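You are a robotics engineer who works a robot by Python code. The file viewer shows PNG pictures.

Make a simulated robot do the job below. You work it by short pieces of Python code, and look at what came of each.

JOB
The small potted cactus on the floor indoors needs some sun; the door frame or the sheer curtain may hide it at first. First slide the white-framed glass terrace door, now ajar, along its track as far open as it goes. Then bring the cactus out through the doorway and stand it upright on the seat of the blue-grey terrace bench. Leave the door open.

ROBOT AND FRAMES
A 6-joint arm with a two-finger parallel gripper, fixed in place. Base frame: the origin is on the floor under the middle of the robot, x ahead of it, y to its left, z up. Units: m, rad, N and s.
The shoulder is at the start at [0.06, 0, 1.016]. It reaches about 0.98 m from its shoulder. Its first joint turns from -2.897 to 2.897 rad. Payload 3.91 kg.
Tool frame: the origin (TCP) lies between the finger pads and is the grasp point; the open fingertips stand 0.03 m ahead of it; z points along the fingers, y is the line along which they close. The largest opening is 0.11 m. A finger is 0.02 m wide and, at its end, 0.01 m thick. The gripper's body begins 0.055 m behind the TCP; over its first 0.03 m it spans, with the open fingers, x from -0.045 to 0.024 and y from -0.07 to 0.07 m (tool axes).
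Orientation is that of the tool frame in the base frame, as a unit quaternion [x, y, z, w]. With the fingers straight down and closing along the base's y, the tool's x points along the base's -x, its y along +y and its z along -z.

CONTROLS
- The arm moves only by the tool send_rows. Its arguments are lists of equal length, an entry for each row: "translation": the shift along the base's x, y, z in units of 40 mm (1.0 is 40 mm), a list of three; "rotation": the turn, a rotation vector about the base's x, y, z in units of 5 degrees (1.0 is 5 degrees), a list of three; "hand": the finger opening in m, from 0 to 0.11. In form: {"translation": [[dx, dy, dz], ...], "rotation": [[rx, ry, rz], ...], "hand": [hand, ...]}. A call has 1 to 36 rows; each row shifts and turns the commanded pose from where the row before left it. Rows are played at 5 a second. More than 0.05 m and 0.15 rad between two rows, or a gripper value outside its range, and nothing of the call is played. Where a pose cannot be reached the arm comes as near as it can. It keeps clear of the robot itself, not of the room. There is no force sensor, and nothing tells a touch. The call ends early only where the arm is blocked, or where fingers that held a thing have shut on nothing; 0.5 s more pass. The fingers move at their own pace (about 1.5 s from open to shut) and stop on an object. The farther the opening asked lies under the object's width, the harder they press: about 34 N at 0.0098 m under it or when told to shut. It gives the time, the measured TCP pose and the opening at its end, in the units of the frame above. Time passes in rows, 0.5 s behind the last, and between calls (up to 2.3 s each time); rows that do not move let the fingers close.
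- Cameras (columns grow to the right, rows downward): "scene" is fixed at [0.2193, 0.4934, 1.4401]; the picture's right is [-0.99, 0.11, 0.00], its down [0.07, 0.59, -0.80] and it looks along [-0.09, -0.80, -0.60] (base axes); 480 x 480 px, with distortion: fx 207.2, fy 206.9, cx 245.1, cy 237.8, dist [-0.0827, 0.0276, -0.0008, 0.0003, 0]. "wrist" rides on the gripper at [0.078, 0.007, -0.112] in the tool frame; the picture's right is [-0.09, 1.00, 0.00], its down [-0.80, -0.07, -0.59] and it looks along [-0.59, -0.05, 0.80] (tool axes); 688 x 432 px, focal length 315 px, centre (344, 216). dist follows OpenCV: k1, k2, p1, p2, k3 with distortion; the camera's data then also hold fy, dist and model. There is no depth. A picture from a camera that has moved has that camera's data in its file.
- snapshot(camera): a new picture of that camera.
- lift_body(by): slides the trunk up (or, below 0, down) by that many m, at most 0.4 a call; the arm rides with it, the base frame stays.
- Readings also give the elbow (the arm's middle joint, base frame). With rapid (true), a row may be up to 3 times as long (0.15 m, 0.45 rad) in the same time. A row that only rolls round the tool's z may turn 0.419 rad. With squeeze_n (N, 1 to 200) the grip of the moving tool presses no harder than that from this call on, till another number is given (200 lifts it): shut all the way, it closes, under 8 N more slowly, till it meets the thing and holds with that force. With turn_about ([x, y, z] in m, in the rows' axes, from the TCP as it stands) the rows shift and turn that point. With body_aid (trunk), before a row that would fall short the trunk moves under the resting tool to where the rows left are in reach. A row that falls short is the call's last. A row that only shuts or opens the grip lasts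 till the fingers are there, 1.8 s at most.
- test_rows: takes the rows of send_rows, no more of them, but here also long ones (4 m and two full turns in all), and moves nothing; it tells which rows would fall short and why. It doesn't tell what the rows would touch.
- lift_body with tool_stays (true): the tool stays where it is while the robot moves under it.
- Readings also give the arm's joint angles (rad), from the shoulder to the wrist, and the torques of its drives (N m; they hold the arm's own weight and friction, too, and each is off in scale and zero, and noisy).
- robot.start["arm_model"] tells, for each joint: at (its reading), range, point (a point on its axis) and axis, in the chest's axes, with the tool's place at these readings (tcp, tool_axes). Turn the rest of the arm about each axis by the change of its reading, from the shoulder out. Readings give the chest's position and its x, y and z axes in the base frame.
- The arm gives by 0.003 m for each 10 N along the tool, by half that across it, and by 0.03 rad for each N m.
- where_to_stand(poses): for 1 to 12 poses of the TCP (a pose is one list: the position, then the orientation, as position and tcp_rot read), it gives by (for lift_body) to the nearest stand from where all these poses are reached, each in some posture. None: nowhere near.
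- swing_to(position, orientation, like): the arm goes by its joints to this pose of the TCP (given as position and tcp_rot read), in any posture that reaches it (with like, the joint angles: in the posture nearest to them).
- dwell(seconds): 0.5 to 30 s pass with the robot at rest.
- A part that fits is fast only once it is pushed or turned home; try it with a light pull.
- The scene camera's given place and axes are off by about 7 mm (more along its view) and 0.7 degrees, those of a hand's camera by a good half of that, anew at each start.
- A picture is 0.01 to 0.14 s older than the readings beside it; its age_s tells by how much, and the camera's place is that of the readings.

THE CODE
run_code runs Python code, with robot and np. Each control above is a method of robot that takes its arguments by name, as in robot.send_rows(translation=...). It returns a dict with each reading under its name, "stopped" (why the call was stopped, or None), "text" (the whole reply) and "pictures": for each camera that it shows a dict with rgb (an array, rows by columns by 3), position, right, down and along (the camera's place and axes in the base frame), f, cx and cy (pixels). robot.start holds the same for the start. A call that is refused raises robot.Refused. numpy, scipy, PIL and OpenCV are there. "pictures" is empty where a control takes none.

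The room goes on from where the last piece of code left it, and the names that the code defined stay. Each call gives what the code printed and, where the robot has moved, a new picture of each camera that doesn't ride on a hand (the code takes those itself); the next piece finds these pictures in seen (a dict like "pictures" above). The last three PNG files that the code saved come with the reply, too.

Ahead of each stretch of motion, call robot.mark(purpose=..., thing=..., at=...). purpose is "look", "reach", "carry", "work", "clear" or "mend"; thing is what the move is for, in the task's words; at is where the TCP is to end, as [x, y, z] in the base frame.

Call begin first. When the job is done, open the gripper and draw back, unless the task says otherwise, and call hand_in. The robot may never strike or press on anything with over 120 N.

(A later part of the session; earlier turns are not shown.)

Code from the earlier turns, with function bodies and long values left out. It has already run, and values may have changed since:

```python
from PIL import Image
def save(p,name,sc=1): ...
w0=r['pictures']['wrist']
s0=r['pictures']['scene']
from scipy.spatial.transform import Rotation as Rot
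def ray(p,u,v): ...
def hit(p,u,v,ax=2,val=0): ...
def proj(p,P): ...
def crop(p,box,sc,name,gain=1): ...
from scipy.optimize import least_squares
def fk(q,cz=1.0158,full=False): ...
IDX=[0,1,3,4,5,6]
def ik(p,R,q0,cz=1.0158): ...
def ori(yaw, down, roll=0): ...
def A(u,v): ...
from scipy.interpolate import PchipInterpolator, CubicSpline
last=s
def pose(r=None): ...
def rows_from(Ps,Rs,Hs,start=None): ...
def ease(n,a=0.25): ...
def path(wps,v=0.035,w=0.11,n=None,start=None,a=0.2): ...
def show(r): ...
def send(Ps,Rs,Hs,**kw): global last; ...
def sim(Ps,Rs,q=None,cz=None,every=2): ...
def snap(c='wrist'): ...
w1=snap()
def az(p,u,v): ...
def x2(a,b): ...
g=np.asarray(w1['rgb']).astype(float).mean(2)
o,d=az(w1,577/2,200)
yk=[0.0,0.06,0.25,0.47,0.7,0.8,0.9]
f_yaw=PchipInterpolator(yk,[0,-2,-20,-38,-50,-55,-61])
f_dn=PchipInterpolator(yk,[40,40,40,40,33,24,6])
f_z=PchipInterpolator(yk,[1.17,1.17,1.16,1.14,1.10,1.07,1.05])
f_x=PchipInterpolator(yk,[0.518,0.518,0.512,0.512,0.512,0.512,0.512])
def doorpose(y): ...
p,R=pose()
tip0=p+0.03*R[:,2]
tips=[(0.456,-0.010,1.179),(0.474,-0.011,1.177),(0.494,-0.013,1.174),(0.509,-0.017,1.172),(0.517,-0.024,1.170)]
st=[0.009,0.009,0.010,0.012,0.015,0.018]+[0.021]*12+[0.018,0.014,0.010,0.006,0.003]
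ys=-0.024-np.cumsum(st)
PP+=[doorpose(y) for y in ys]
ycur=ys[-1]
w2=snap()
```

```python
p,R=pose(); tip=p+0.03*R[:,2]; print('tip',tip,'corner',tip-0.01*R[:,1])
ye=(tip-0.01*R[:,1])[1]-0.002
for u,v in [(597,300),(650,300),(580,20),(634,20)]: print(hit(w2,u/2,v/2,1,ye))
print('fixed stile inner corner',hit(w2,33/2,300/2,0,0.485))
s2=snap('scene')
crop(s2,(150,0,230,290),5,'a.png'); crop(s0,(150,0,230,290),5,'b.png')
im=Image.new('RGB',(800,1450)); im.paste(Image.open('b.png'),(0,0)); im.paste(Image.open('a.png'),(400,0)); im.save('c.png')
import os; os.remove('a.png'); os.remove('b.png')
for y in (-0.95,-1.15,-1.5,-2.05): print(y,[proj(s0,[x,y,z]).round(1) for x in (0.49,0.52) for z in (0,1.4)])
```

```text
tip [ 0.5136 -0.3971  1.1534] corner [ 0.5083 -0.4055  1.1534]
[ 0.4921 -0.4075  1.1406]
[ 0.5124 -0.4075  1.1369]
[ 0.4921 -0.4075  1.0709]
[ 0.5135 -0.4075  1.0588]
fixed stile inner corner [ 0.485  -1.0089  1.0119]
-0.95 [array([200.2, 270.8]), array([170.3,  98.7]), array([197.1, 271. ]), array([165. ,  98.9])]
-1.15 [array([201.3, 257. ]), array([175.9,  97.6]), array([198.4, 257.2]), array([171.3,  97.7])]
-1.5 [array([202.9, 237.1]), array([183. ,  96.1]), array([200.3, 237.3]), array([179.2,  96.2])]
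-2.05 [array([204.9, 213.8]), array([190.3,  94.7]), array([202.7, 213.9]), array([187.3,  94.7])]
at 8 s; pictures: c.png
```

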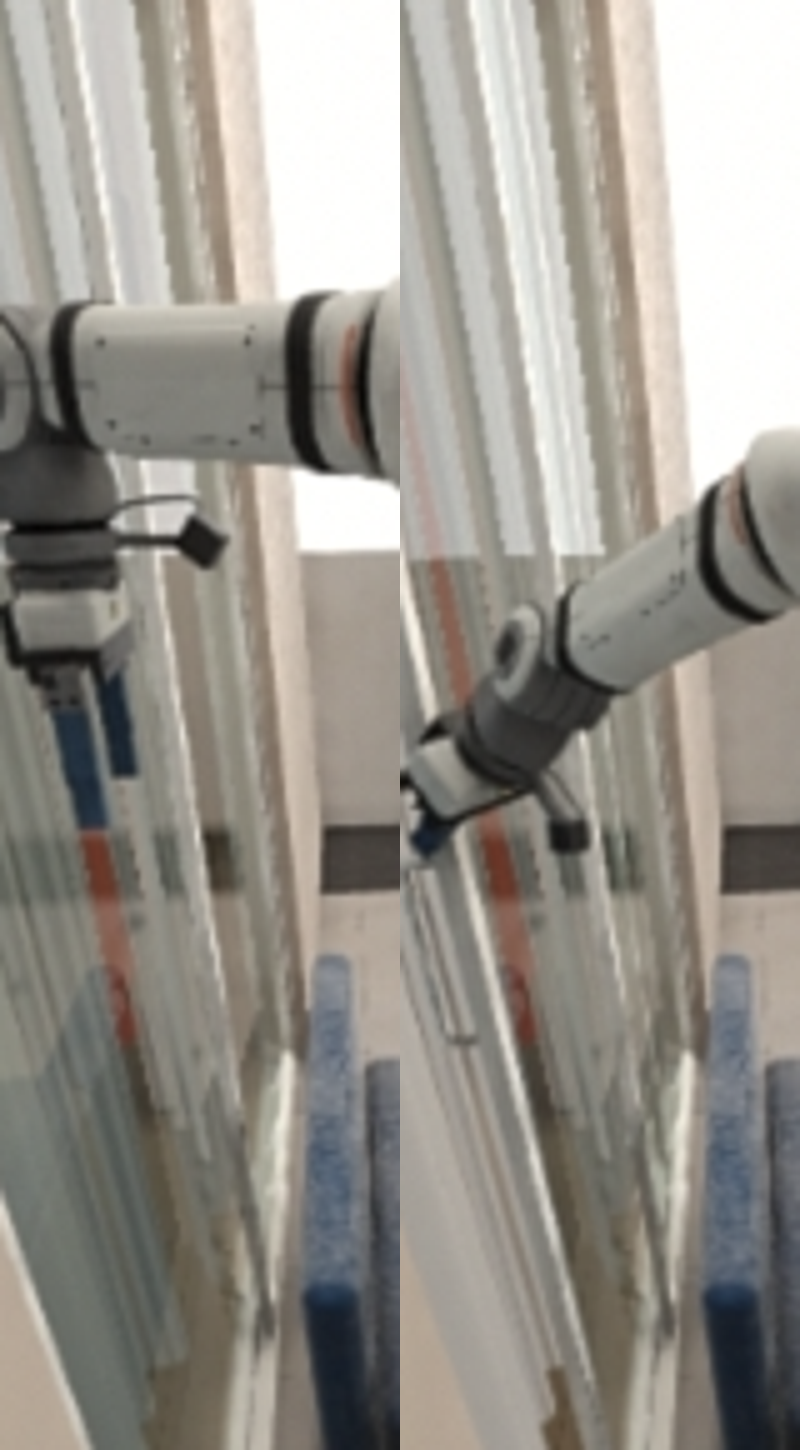

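```python
f_x=PchipInterpolator([0,0.40,0.46,0.9],[0.5135,0.5135,0.507,0.506])
off=pose()[0]-doorpose(ycur)[0]; cmd=doorpose(ycur); print(off)
def push_to(yend,step=0.027):
    global ycur,cmd,last
    while ycur>yend+1e-6:
        ys=ycur-step*np.array([1/3,2/3,1]); PP=[doorpose(y) for y in ys]
        last=robot.send_rows(**rows_from([p for p,_ in PP],[r for _,r in PP],[0]*3,start=cmd))
        cmd=PP[-1]; ycur=ys[-1]; lag=pose()[0]-cmd[0]
        print(round(ycur,3),last['time_s'],last['position'],lag,last['joint torques'],last['chest position'],last['stopped'])
        if last['stopped'] or last['joint torques'][0]>11 or lag[1]>off[1]+0.005: return True
    return False
robot.mark(purpose='work',thing='white-framed glass terrace door',at=doorpose(-0.643)[0].tolist())
print(push_to(-0.64))
w3=snap(); save(w3,'w3.png',2)
```

```text
[-0.      0.0028  0.0057]
-0.427 9.4 [0.4898, -0.4137, 1.1646] [-0.0022  0.0001  0.0005] [2.33, -13.46, -0.38, -11.28, 0.1, -0.7, 0.05] [-0.0009, 0.0006, 1.0168] None
-0.454 10.5 [0.4891, -0.4411, 1.1618] [ 0.0003 -0.0009  0.0006] [1.53, -15.47, -0.17, -10.55, 0.03, -0.72, 0.02] [-0.0006, 0.0006, 1.017] None
-0.481 11.6 [0.4877, -0.4685, 1.1591] [-0.0012 -0.0019  0.0012] [2.48, -14.92, -0.36, -10.71, -0.03, -0.8, 0.06] [-0.001, 0.0006, 1.017] None
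-0.508 12.6 [0.4865, -0.4933, 1.1562] [-0.0026 -0.0002  0.0019] [1.1, -16.11, -0.4, -11.34, 0.13, -0.75, 0.02] [-0.001, 0.0006, 1.017] None
-0.535 13.7 [0.4866, -0.5207, 1.1526] [-0.0027 -0.0012  0.0024] [0.9, -17.31, -0.26, -10.98, 0.08, -0.75, 0.08] [-0.0011, 0.0007, 1.017] None
-0.562 14.7 [0.4858, -0.5475, 1.1493] [-0.0036 -0.0016  0.0036] [0.21, -19.5, -0.27, -11.69, 0.15, -0.71, 0.08] [0.0006, 0.0006, 1.0154] None
-0.589 15.7 [0.4862, -0.5731, 1.1442] [-0.0033 -0.0007  0.0034] [0.95, -20.24, -0.44, -10.72, 0.09, -0.72, 0.06] [0.0005, 0.0009, 1.0154] None
-0.616 16.8 [0.4842, -0.6003, 1.1362] [-0.0054 -0.0016  0.0007] [0.21, -21.94, -0.3, -11.98, 0.25, -0.7, 0.0] [0.0004, 0.0011, 1.0154] None
-0.643 17.8 [0.4856, -0.6255, 1.1308] [-0.0041 -0.0004  0.0011] [0.66, -21.76, -0.45, -11.44, 0.18, -0.73, 0.06] [0.0005, 0.0011, 1.0154] None
False
at 18 s; pictures: scene, w3.png
```

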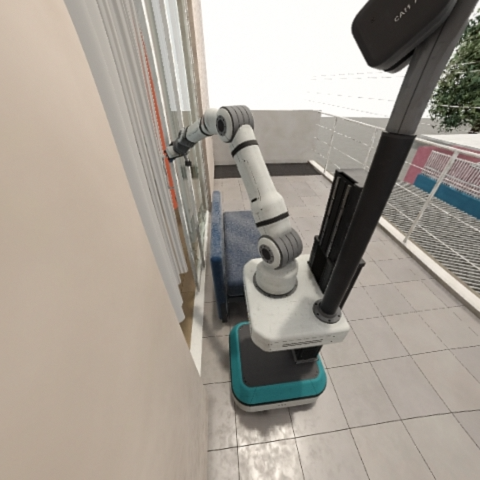

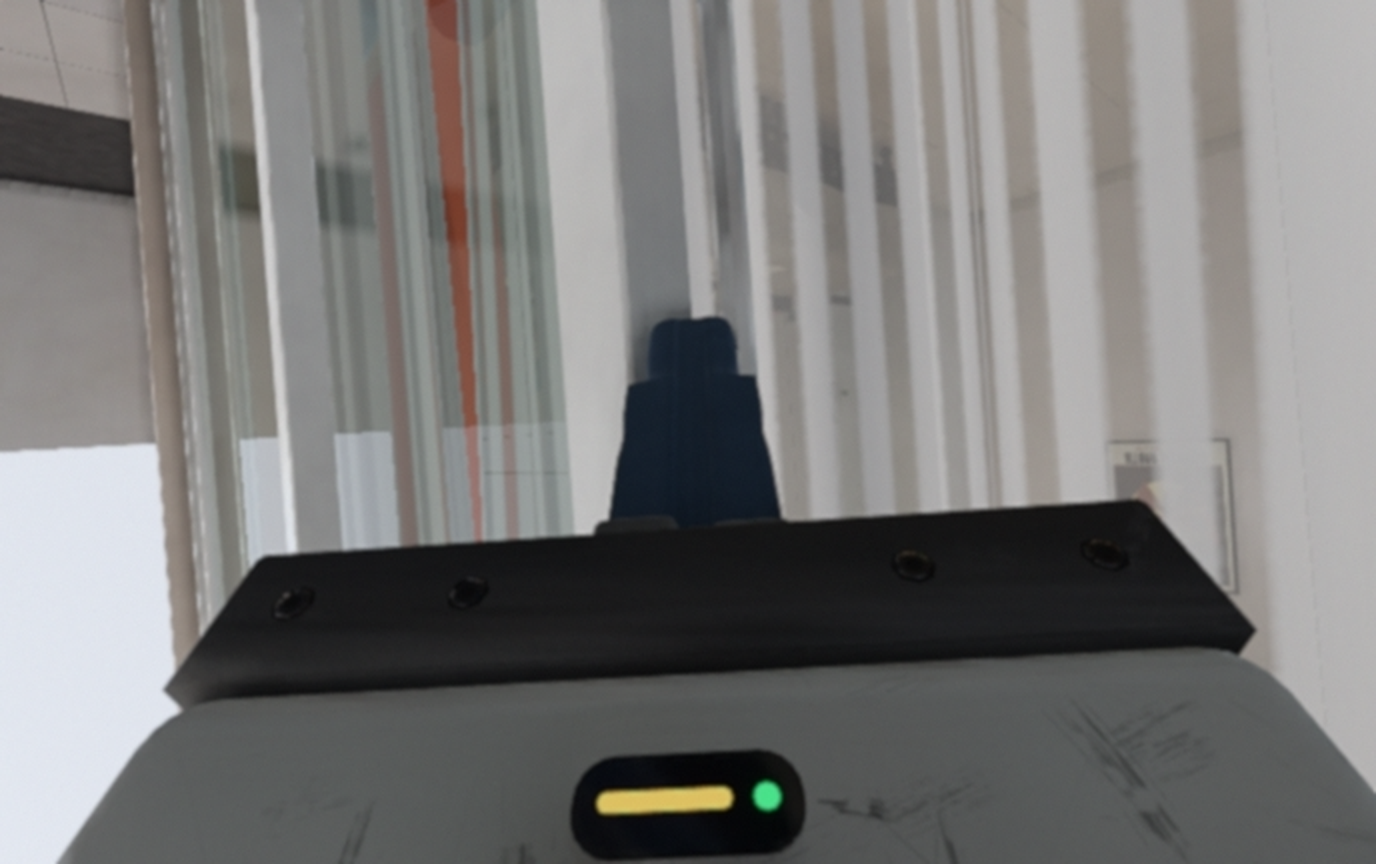

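```python
off=np.array([-0.004,-0.001,0.001])
robot.mark(purpose='work',thing='white-framed glass terrace door',at=doorpose(-0.80)[0].tolist())
print(push_to(-0.79,0.022))
w4=snap(); save(w4,'w4.png',2)
```

```text
-0.665 18.9 [0.4851, -0.6477, 1.1267] [-0.0047 -0.0011  0.0019] [0.6, -22.45, -0.41, -11.49, 0.24, -0.72, 0.01] [0.0005, 0.0011, 1.0154] None
-0.687 20.0 [0.4859, -0.6675, 1.122] [-0.004   0.0005  0.0025] [2.9, -21.69, -0.28, -9.67, 0.05, -0.79, 0.06] [-0.0006, -0.0004, 1.0174] None
-0.709 21.1 [0.4861, -0.6883, 1.1159] [-0.0039  0.0012  0.002 ] [0.62, -24.85, -0.27, -10.77, 0.15, -0.76, 0.08] [-0.0006, -0.0005, 1.0174] None
-0.731 22.2 [0.4856, -0.7127, 1.1078] [-0.0045 -0.0018  0.001 ] [-0.14, -26.43, -0.5, -10.97, 0.2, -0.76, 0.02] [-0.0006, -0.0005, 1.0173] None
-0.753 23.2 [0.4869, -0.7331, 1.103] [-0.0032 -0.0009  0.0043] [-0.02, -24.92, -0.27, -11.03, 0.14, -0.66, 0.05] [-0.0008, -0.0005, 1.0174] None
-0.775 24.4 [0.4874, -0.7545, 1.0933] [-0.0028 -0.0011  0.0027] [1.44, -27.92, -0.19, -11.06, 0.22, -0.78, 0.05] [-0.0005, -0.0006, 1.0174] None
-0.797 25.5 [0.4848, -0.7769, 1.0856] [-0.0055 -0.0022  0.0025] [1.87, -27.18, -0.39, -10.69, 0.19, -0.57, 0.06] [-0.0005, -0.0004, 1.0174] None
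False
at 25 s; pictures: scene, w4.png
```

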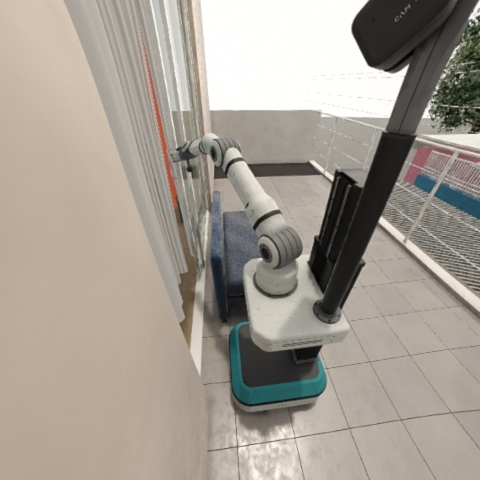

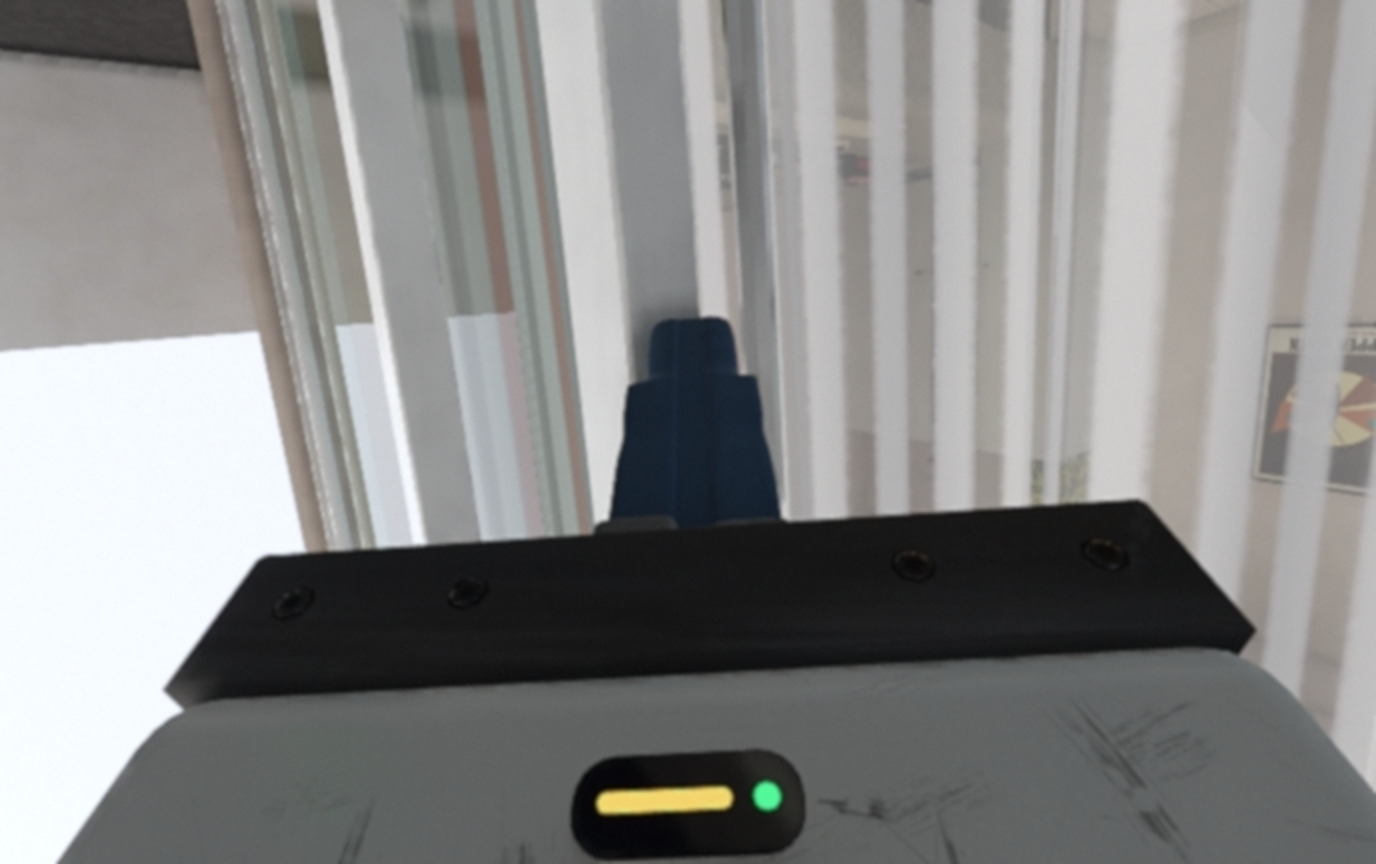

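```python
print('fixed inner',x2(az(w2,33/2,300/2),az(w4,450/2,330/2)),x2(az(w3,333/2,440/2),az(w4,450/2,330/2)))
print('fixed outer',x2(az(w3,287/2,440/2),az(w4,385/2,330/2)))
ys=ycur-np.arange(1,12)*0.01; PP=[doorpose(max(y,-0.9)) for y in ys]
_=sim([p for p,_ in PP],[r for _,r in PP],every=1)
print(robot.test_rows(**rows_from([p for p,_ in PP],[r for _,r in PP],[0]*len(PP),start=cmd))['text'])
```

```text
fixed inner [ 0.4708 -0.9106] [ 0.4653 -0.8859]
fixed outer [ 0.4394 -0.8411]
0 [ 0.4904 -0.7843  1.0801] [ 1.1   0.92  0.94  0.79  0.17 -0.83] err 0.0000 elb [ 0.216 -0.304  1.23 ] wr [ 0.383 -0.629  1.161]
1 [ 0.4904 -0.7939  1.0771] [ 1.1   0.95  0.9   0.85  0.15 -0.89] err 0.0000 elb [ 0.218 -0.31   1.22 ] wr [ 0.384 -0.636  1.153]
2 [ 0.4905 -0.8035  1.0741] [ 1.1   0.98  0.86  0.94  0.14 -0.97] err 0.0000 elb [ 0.219 -0.316  1.209] wr [ 0.384 -0.643  1.145]
3 [ 0.4906 -0.8131  1.0712] [ 1.11  1.01  0.82  1.05  0.12 -1.08] err 0.0000 elb [ 0.221 -0.322  1.198] wr [ 0.385 -0.65   1.137]
4 [ 0.4907 -0.8227  1.0682] [ 1.11  1.05  0.78  1.2   0.11 -1.22] err 0.0000 elb [ 0.222 -0.328  1.185] wr [ 0.386 -0.657  1.128]
5 [ 0.4908 -0.8323  1.0652] [ 1.11  1.08  0.73  1.38  0.09 -1.4 ] err 0.0000 elb [ 0.224 -0.334  1.171] wr [ 0.387 -0.664  1.118]
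6 [ 0.4909 -0.842   1.0623] [ 1.12  1.13  0.67  1.58  0.09 -1.6 ] err 0.0000 elb [ 0.226 -0.34   1.156] wr [ 0.388 -0.671  1.109]
7 [ 0.4911 -0.8516  1.0595] [ 1.12  1.17  0.61  1.76  0.08 -1.78] err 0.0000 elb [ 0.227 -0.346  1.138] wr [ 0.389 -0.678  1.099]
8 [ 0.4913 -0.8613  1.0567] [ 1.12  1.23  0.52  1.86  0.07 -1.87] err 0.0000 elb [ 0.229 -0.352  1.116] wr [ 0.39  -0.686  1.088]
9 [ 0.4915 -0.871   1.0539] [ 1.12  1.31  0.38  1.61  0.06 -1.62] err 0.0000 elb [ 0.231 -0.358  1.084] wr [ 0.392 -0.693  1.078]
10 [ 0.4915 -0.8739  1.0531] [ 1.12  1.35  0.31  1.24  0.06 -1.25] err 0.0000 elb [ 0.232 -0.36   1.068] wr [ 0.393 -0.696  1.075]
every row is in reach
at 25 s; pictures: scene
```

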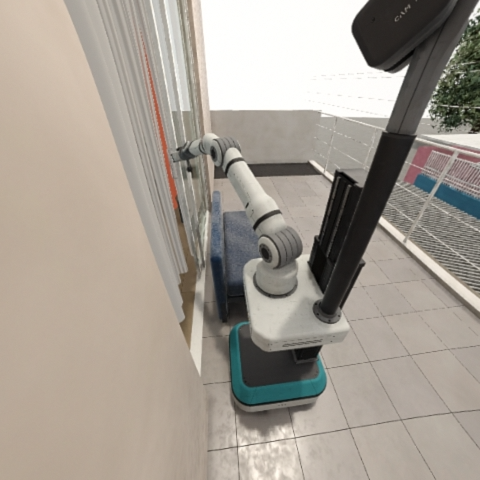

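```python
robot.mark(purpose='work',thing='white-framed glass terrace door',at=doorpose(-0.87)[0].tolist())
print(push_to(-0.865,0.018))
w5=snap(); save(w5,'w5.png',2)
```

```text
-0.815 26.5 [0.4857, -0.7937, 1.0798] [-0.0047 -0.0017  0.0021] [1.29, -27.45, -0.38, -9.9, 0.29, -0.55, 0.04] [-0.0006, -0.0003, 1.0174] None
-0.833 27.7 [0.4877, -0.8108, 1.0758] [-0.0028 -0.0015  0.0035] [2.64, -27.52, -0.44, -8.82, 0.21, -0.66, 0.04] [-0.0005, -0.0002, 1.0175] None
-0.851 28.8 [0.4879, -0.8293, 1.0712] [-0.0028 -0.0027  0.0042] [1.63, -26.73, -0.32, -9.11, 0.21, -0.51, 0.03] [-0.0007, -0.0001, 1.0175] None
-0.869 29.8 [0.4878, -0.8454, 1.0658] [-0.0031 -0.0015  0.004 ] [1.02, -29.29, -0.49, -10.16, 0.17, -0.43, 0.07] [-0.0006, -0.0002, 1.0174] None
False
at 30 s; pictures: scene, w5.png
```

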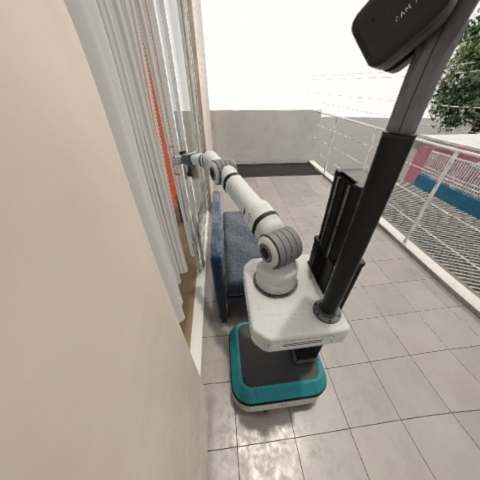

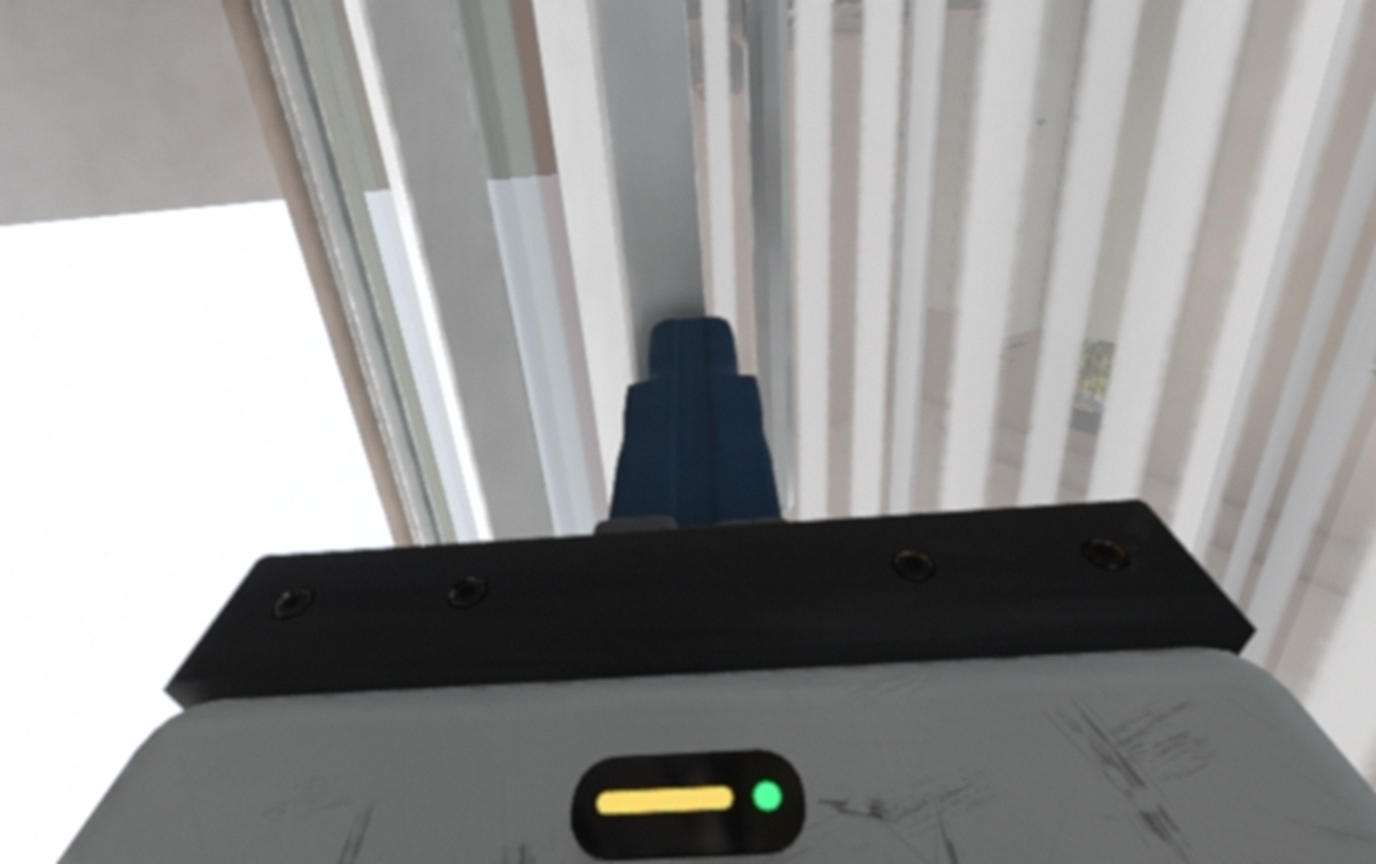

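```python
robot.mark(purpose='work',thing='white-framed glass terrace door',at=doorpose(-0.899)[0].tolist())
off=np.array([-0.003,-0.003,0.004])
print(push_to(-0.898,0.015))
w6=snap(); save(w6,'w6.png',2)
```

```text
-0.884 32.0 [0.4893, -0.8513, 1.0625] [-0.0019  0.0071  0.005 ] [2.53, -28.03, -0.15, -9.71, -1.38, -0.48, 0.77] [-0.0006, -0.0001, 1.0176] stopped in row 3: the arm was blocked; the commanded pose is now the measured one
True
at 32 s; pictures: scene, w6.png
```

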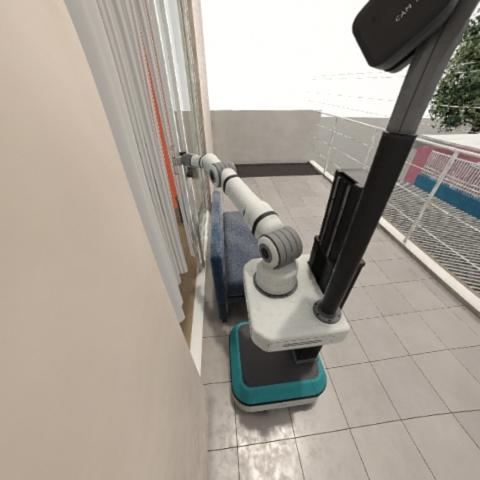

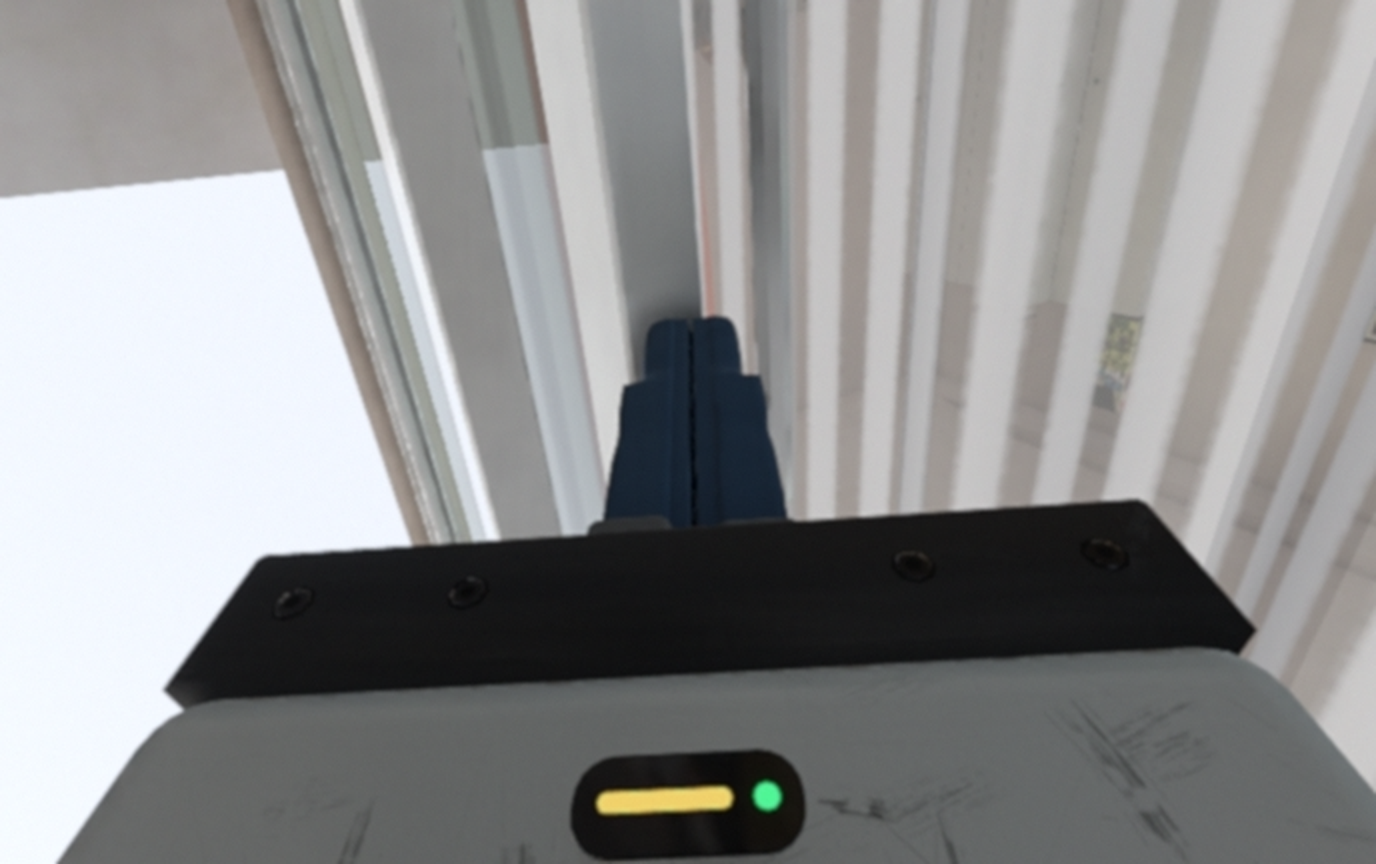

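```python
print(last['text'])
p,R=pose(); tip=p+0.03*R[:,2]; print('tip',tip,tip-0.011*R[:,1])
for y in (-0.885,-0.92,-0.95): print(y,[hit(w6,u/2,150,1,y)[0].round(4) for u in (415,510,622,700)])
print('body corners',[p+R@np.array([x,y,-0.055]) for x in (-0.045,0.024) for y in (-0.07,0.07)])
s6=snap('scene')
crop(s6,(160,130,340,350),6,'a.png')
crop(s2,(190,170,310,340),8,'b.png')
```

```text
time_s: 32.0
position: [0.4893, -0.8513, 1.0625]
tcp_rot: [0.381, 0.664, -0.321, 0.558]
gripper_width: 0.0
joint angles: [1.121, 1.175, 0.0, 0.602, 1.97, 0.08, -1.986]
joint torques: [2.53, -28.03, -0.15, -9.71, -1.38, -0.48, 0.77]
elbow: [0.2263, -0.344, 1.1337]
joints allow a turn about the tool's z of: [5.236, -0.873]
trunk travel left (down, up): [-0.441, 0.169]
chest position: [-0.0006, -0.0001, 1.0176]
chest axes: [[1.0, 0.0, 0.0003], [0.0, 1.0, -0.0011], [-0.0003, 0.0011, 1.0]]
stopped in row 3: the arm was blocked; the commanded pose is now the measured one
tip [ 0.5042 -0.8768  1.0574] [ 0.4947 -0.8824  1.0574]
-0.885 [np.float64(0.4455), np.float64(0.4651), np.float64(0.4921), np.float64(0.5141)]
-0.92 [np.float64(0.4484), np.float64(0.4726), np.float64(0.5062), np.float64(0.5336)]
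-0.95 [np.float64(0.4508), np.float64(0.4791), np.float64(0.5183), np.float64(0.5503)]
body corners [array([ 0.4055, -0.8464,  1.1163]), array([ 0.5264, -0.7759,  1.1162]), array([ 0.3994, -0.8362,  1.0484]), array([ 0.5204, -0.7657,  1.0482])]
at 32 s; pictures: a.png, b.png
```

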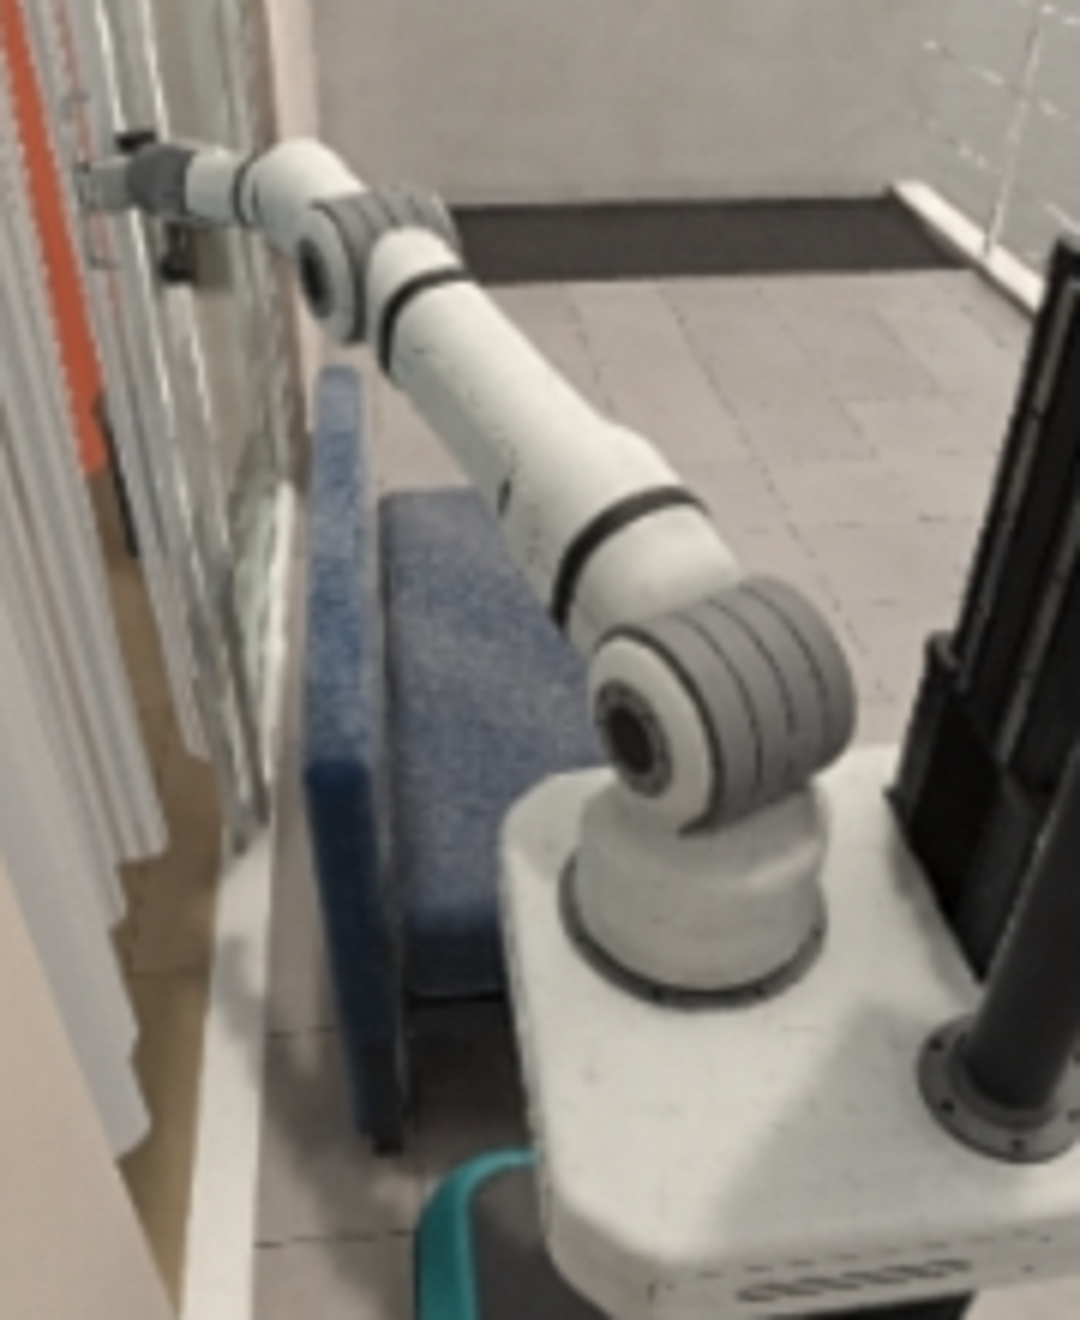

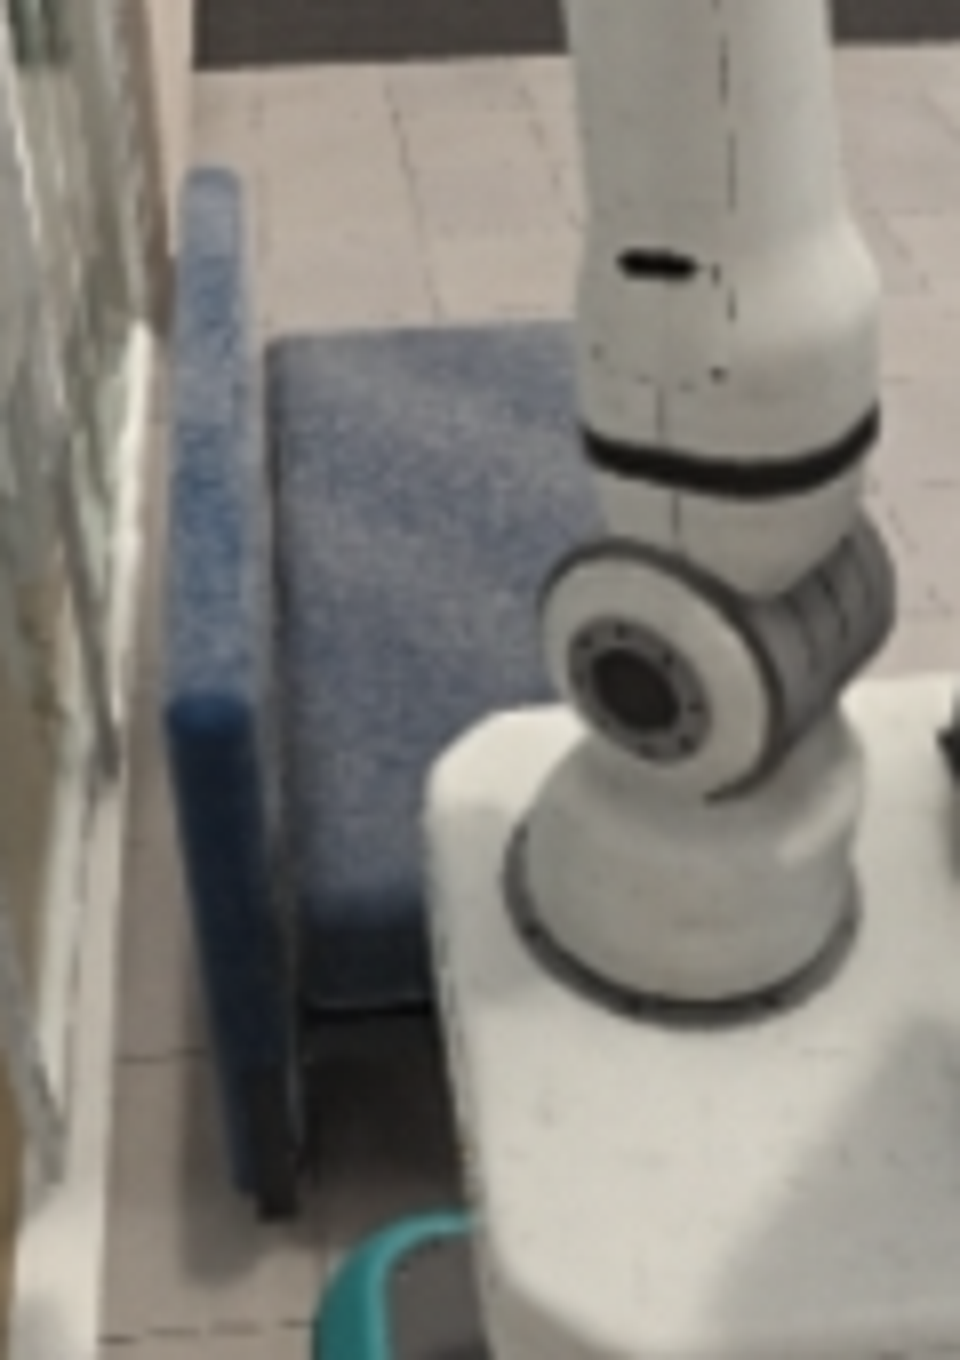

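```python
def S6(u,v): return (160+u/6-0.5,130+v/6-0.5)
print('leg',hit(s6,*S6(388,1152)))
for y in (-0.36,-0.39): print(y,'back top',hit(s6,*S6(310,765),1,y),hit(s6,*S6(365,765),1,y),'seat',hit(s6,*S6(420,930),1,y),hit(s6,*S6(420,995),1,y))
def ik3(P,q,cz):
    def f(x):
        qq=q.copy(); qq[[0,1,3]]=x; return fk(qq,cz)[0]-P
    o=least_squares(f,q[[0,1,3]]); qq=q.copy(); qq[[0,1,3]]=o.x; return qq
qc=np.array(last['joint angles']); cz=last['chest position'][2]
p,R=pose(); pm,Rm=fk(qc,cz); print('model err',pm-p,Rot.from_matrix(Rm@R.T).as_rotvec())
PA=np.array([0.48,-0.04,0.75])
n=30
Ps,_=path([([0.462,-0.74,1.06],R),([0.445,-0.40,0.98],R),([0.46,-0.14,0.84],R),(PA,R)],n=n,a=0.25)
e=ease(n,0.25); q=qc.copy(); Rs=[]
q6=PchipInterpolator([0,3,9,n],[0.08,-0.05,-0.22,-0.40])(np.arange(1,n+1))
for i in range(n):
    q[4]=qc[4]*(1-e[i]); q[6]=qc[6]*(1-e[i]); q[5]=q6[i]; q=ik3(Ps[i],q,cz); pp,RR,pts,_=fk(q,cz,True); Rs.append(RR)
    cor=np.array([pp+RR@np.array([x,y,z]) for x in (-0.045,0.024) for y in (-0.07,0.07) for z in (-0.055,)]+[pp+RR@[0.10,0,-0.112]])
    print(i,pp.round(3),q[IDX].round(2),'z',RR[:,2].round(2),'maxx %.3f minz %.3f'%(cor[:,0].max(),cor[:,2].min()),pts[5].round(2))
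Hs=np.clip((np.arange(n)-14)*0.0125,0,0.11)
print(robot.test_rows(**rows_from(Ps,Rs,Hs))['text'])
```

```text
leg [ 0.2793 -0.3859  0.    ]
-0.36 back top [ 0.3072 -0.36    0.687 ] [ 0.2578 -0.36    0.6822] seat [ 0.2185 -0.36    0.4503] [ 0.2235 -0.36    0.3445]
-0.39 back top [ 0.3103 -0.39    0.6606] [ 0.2592 -0.39    0.6555] seat [ 0.2185 -0.39    0.4155] [ 0.2237 -0.39    0.306 ]
model err [-0.0005 -0.0027  0.0003] [ 0.0015  0.0018 -0.0031]
0 [ 0.489 -0.849  1.062] [ 1.11  1.15  0.64  1.96  0.03 -1.98] z [ 0.46 -0.86 -0.2 ] maxx 0.529 minz 0.988 [ 0.39 -0.67  1.1 ]
1 [ 0.486 -0.841  1.062] [ 1.1   1.11  0.7   1.95 -0.01 -1.96] z [ 0.43 -0.87 -0.24] maxx 0.531 minz 0.992 [ 0.4  -0.66  1.11]
2 [ 0.482 -0.828  1.062] [ 1.09  1.05  0.79  1.92 -0.05 -1.93] z [ 0.4  -0.87 -0.28] maxx 0.530 minz 0.998 [ 0.4  -0.65  1.12]
3 [ 0.477 -0.81   1.062] [ 1.08  0.98  0.9   1.88 -0.08 -1.89] z [ 0.37 -0.87 -0.33] maxx 0.528 minz 1.005 [ 0.4  -0.63  1.13]
4 [ 0.471 -0.787  1.062] [ 1.06  0.91  1.02  1.82 -0.12 -1.84] z [ 0.35 -0.86 -0.38] maxx 0.525 minz 1.011 [ 0.4  -0.61  1.14]
5 [ 0.464 -0.759  1.061] [ 1.05  0.83  1.15  1.76 -0.15 -1.77] z [ 0.32 -0.85 -0.42] maxx 0.521 minz 1.017 [ 0.4  -0.58  1.15]
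6 [ 0.461 -0.725  1.059] [ 1.02  0.75  1.28  1.68 -0.18 -1.7 ] z [ 0.3  -0.84 -0.46] maxx 0.520 minz 1.022 [ 0.4  -0.55  1.15]
7 [ 0.457 -0.686  1.056] [ 0.99  0.67  1.42  1.6  -0.2  -1.61] z [ 0.29 -0.82 -0.49] maxx 0.518 minz 1.024 [ 0.4  -0.52  1.16]
8 [ 0.454 -0.647  1.05 ] [ 0.96  0.6   1.55  1.51 -0.22 -1.52] z [ 0.29 -0.8  -0.52] maxx 0.516 minz 1.024 [ 0.39 -0.48  1.16]
9 [ 0.452 -0.608  1.042] [ 0.93  0.53  1.67  1.42 -0.23 -1.43] z [ 0.29 -0.78 -0.55] maxx 0.514 minz 1.021 [ 0.39 -0.45  1.15]
10 [ 0.45  -0.568  1.032] [ 0.9   0.48  1.79  1.33 -0.25 -1.35] z [ 0.3  -0.76 -0.57] maxx 0.511 minz 1.016 [ 0.39 -0.41  1.15]
11 [ 0.448 -0.529  1.021] [ 0.86  0.42  1.89  1.25 -0.26 -1.26] z [ 0.31 -0.74 -0.59] maxx 0.509 minz 1.009 [ 0.38 -0.38  1.14]
12 [ 0.446 -0.491  1.01 ] [ 0.82  0.38  1.99  1.16 -0.28 -1.17] z [ 0.33 -0.72 -0.61] maxx 0.507 minz 1.002 [ 0.38 -0.34  1.14]
13 [ 0.445 -0.453  0.998] [ 0.78  0.34  2.08  1.07 -0.29 -1.08] z [ 0.35 -0.69 -0.63] maxx 0.504 minz 0.993 [ 0.37 -0.31  1.13]
14 [ 0.445 -0.415  0.985] [ 0.73  0.31  2.17  0.98 -0.3  -0.99] z [ 0.37 -0.66 -0.65] maxx 0.502 minz 0.985 [ 0.37 -0.28  1.12]
15 [ 0.445 -0.378  0.972] [ 0.68  0.29  2.24  0.9  -0.31 -0.9 ] z [ 0.39 -0.63 -0.67] maxx 0.500 minz 0.975 [ 0.36 -0.25  1.11]
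16 [ 0.446 -0.342  0.957] [ 0.63  0.27  2.31  0.81 -0.32 -0.82] z [ 0.42 -0.59 -0.69] maxx 0.498 minz 0.964 [ 0.36 -0.22  1.1 ]
17 [ 0.447 -0.306  0.94 ] [ 0.58  0.27  2.37  0.72 -0.33 -0.73] z [ 0.44 -0.55 -0.71] maxx 0.496 minz 0.951 [ 0.36 -0.19  1.09]
18 [ 0.449 -0.27   0.922] [ 0.52  0.28  2.42  0.64 -0.34 -0.64] z [ 0.46 -0.49 -0.74] maxx 0.495 minz 0.935 [ 0.35 -0.17  1.07]
19 [ 0.452 -0.235  0.902] [ 0.46  0.3   2.46  0.55 -0.35 -0.55] z [ 0.48 -0.44 -0.76] maxx 0.493 minz 0.918 [ 0.35 -0.15  1.06]
20 [ 0.454 -0.2    0.881] [ 0.4   0.34  2.49  0.46 -0.36 -0.46] z [ 0.49 -0.37 -0.79] maxx 0.493 minz 0.900 [ 0.35 -0.12  1.04]
21 [ 0.457 -0.167  0.859] [ 0.33  0.38  2.5   0.37 -0.37 -0.38] z [ 0.49 -0.31 -0.82] maxx 0.492 minz 0.882 [ 0.36 -0.1   1.03]
22 [ 0.461 -0.135  0.837] [ 0.27  0.44  2.51  0.29 -0.38 -0.29] z [ 0.48 -0.24 -0.84] maxx 0.492 minz 0.863 [ 0.36 -0.09  1.01]
23 [ 0.464 -0.109  0.816] [ 0.22  0.49  2.5   0.21 -0.38 -0.21] z [ 0.47 -0.19 -0.86] maxx 0.494 minz 0.846 [ 0.37 -0.07  0.99]
24 [ 0.469 -0.087  0.797] [ 0.18  0.55  2.48  0.15 -0.39 -0.15] z [ 0.46 -0.14 -0.88] maxx 0.496 minz 0.830 [ 0.37 -0.06  0.98]
25 [ 0.473 -0.07   0.78 ] [ 0.15  0.6   2.46  0.09 -0.39 -0.09] z [ 0.45 -0.1  -0.89] maxx 0.499 minz 0.816 [ 0.38 -0.05  0.96]
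26 [ 0.476 -0.057  0.767] [ 0.12  0.63  2.44  0.05 -0.4  -0.05] z [ 0.44 -0.07 -0.9 ] maxx 0.501 minz 0.804 [ 0.39 -0.04  0.95]
27 [ 0.478 -0.047  0.758] [ 0.11  0.66  2.43  0.02 -0.4  -0.02] z [ 0.43 -0.06 -0.9 ] maxx 0.502 minz 0.796 [ 0.39 -0.04  0.94]
28 [ 0.48  -0.042  0.752] [ 0.1   0.68  2.42  0.01 -0.4  -0.01] z [ 0.43 -0.04 -0.9 ] maxx 0.503 minz 0.791 [ 0.39 -0.03  0.94]
29 [ 0.48 -0.04  0.75] [ 0.09  0.68  2.42  0.   -0.4  -0.  ] z [ 0.42 -0.04 -0.9 ] maxx 0.504 minz 0.790 [ 0.39 -0.03  0.94]
every row is in reach
at 32 s; pictures: scene
```

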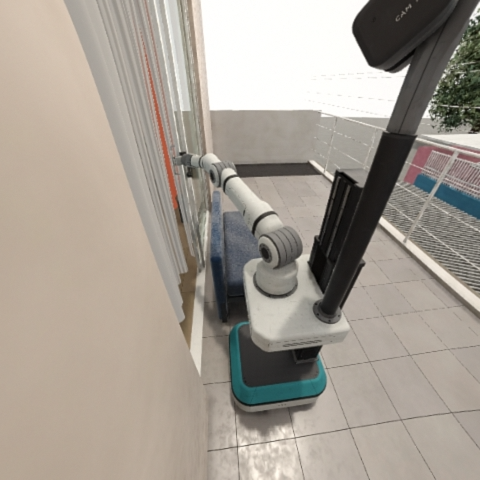

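```python
robot.mark(purpose='reach',thing='small potted cactus',at=PA.tolist())
send(Ps,Rs,Hs); cmd=(Ps[-1],Rs[-1])
w7=snap(); save(w7,'w7.png',2)
s7=snap('scene'); crop(s7,(130,130,340,420),4.5,'a.png')
```

```text
{'stopped': None, 'time_s': 38.4, 'position': [0.4764, -0.04, 0.7456], 'tcp_rot': [0.046, 0.976, -0.013, 0.214], 'gripper_width': 0.1099, 'joint angles': [0.091, 0.691, 0.0, 2.421, 0.016, -0.403, -0.01], 'joint torques': [-0.24, -19.88, -0.43, -1.87, 0.06, -0.52, 0.04], 'elbow': [0.341, -0.0256, 1.299], 'chest position': [-0.0003, -0.0002, 1.0151]}
at 38 s; pictures: scene, w7.png, a.png
```

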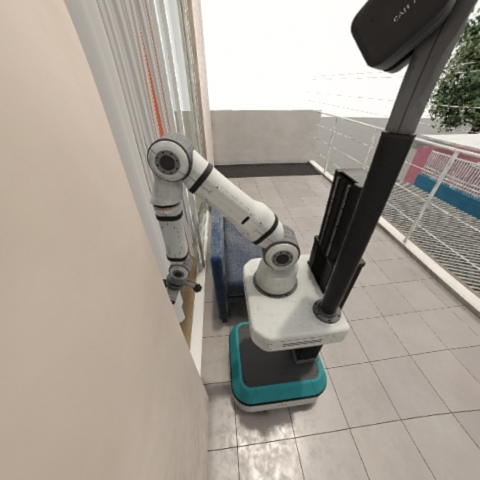

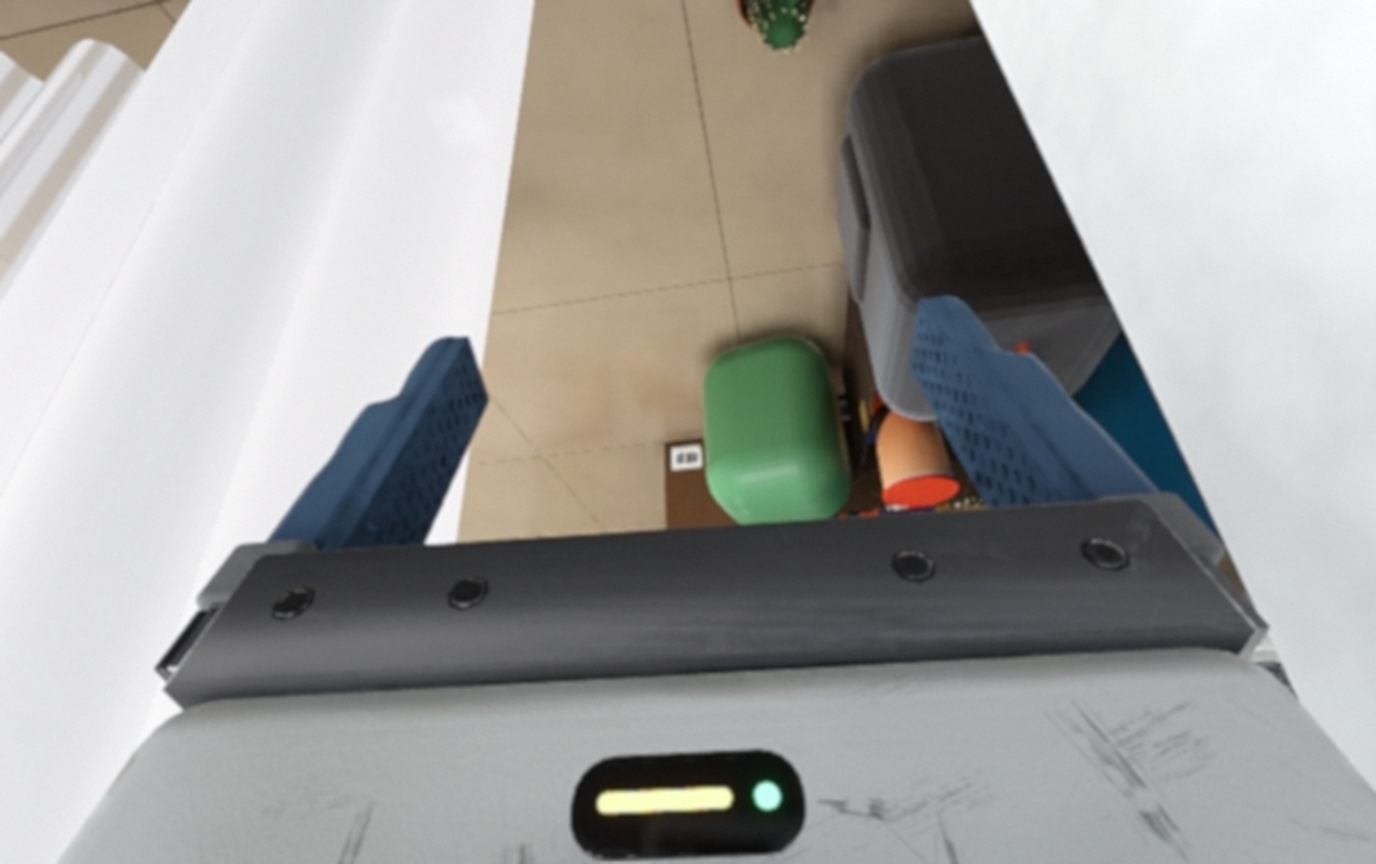

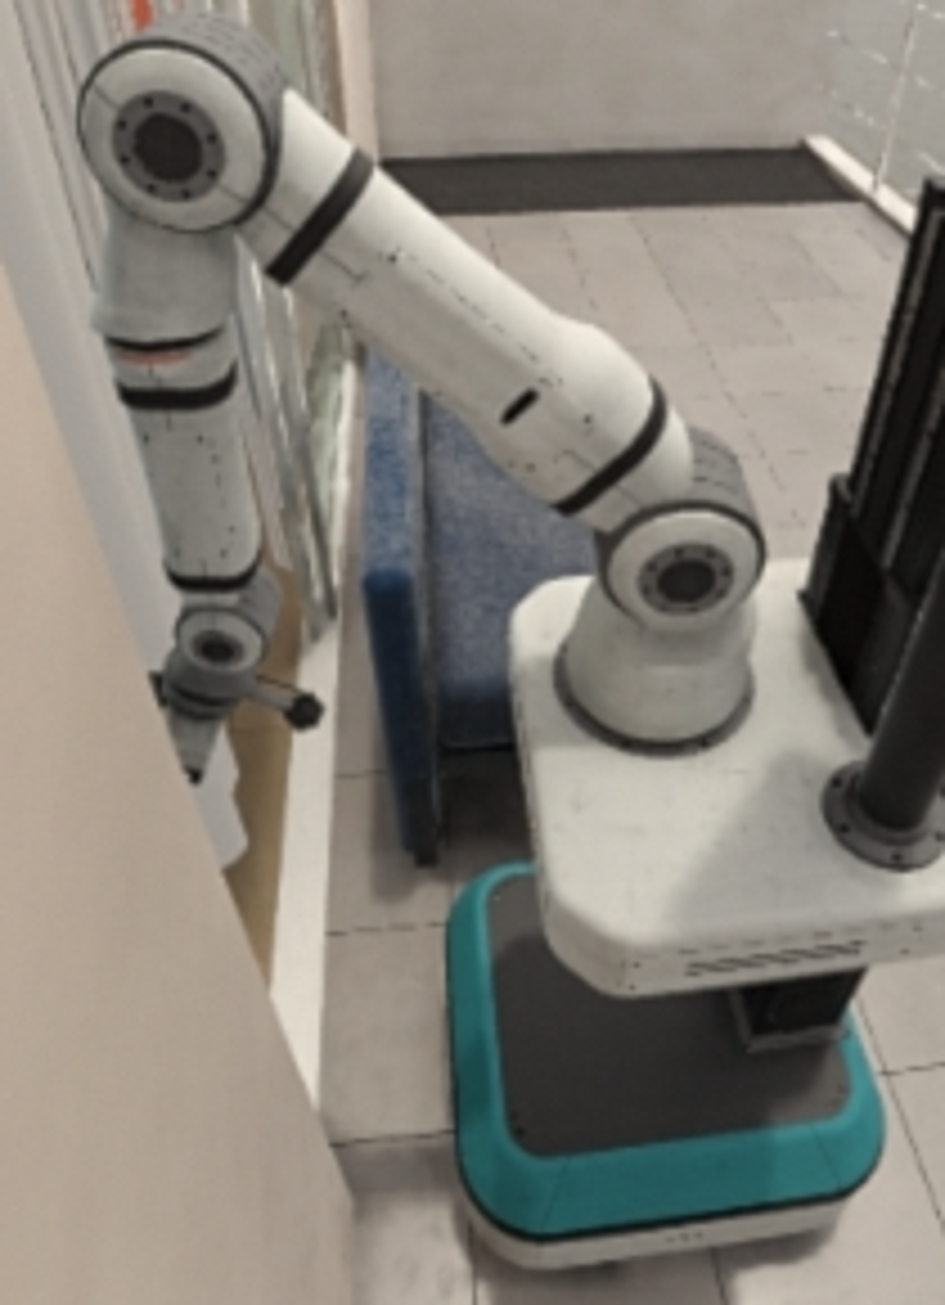

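```python
robot.mark(purpose='reach',thing='small potted cactus',at=(pose()[0]-[0,0,0.38]).tolist())
last=robot.lift_body(by=-0.38); show(last)
w8=snap(); save(w8,'w8.png',2)
```

```text
{'stopped': None, 'time_s': 43.5, 'position': [0.477, -0.0393, 0.3657], 'tcp_rot': [0.046, 0.976, -0.012, 0.214], 'gripper_width': 0.1099, 'joint angles': [0.091, 0.689, 0.0, 2.421, 0.016, -0.401, -0.01], 'joint torques': [-0.15, -19.05, -0.22, -2.15, 0.1, -0.53, 0.02], 'elbow': [0.3434, -0.0282, 0.9189], 'chest position': [-0.0003, -0.001, 0.6362]}
at 44 s; pictures: scene, w8.png
```

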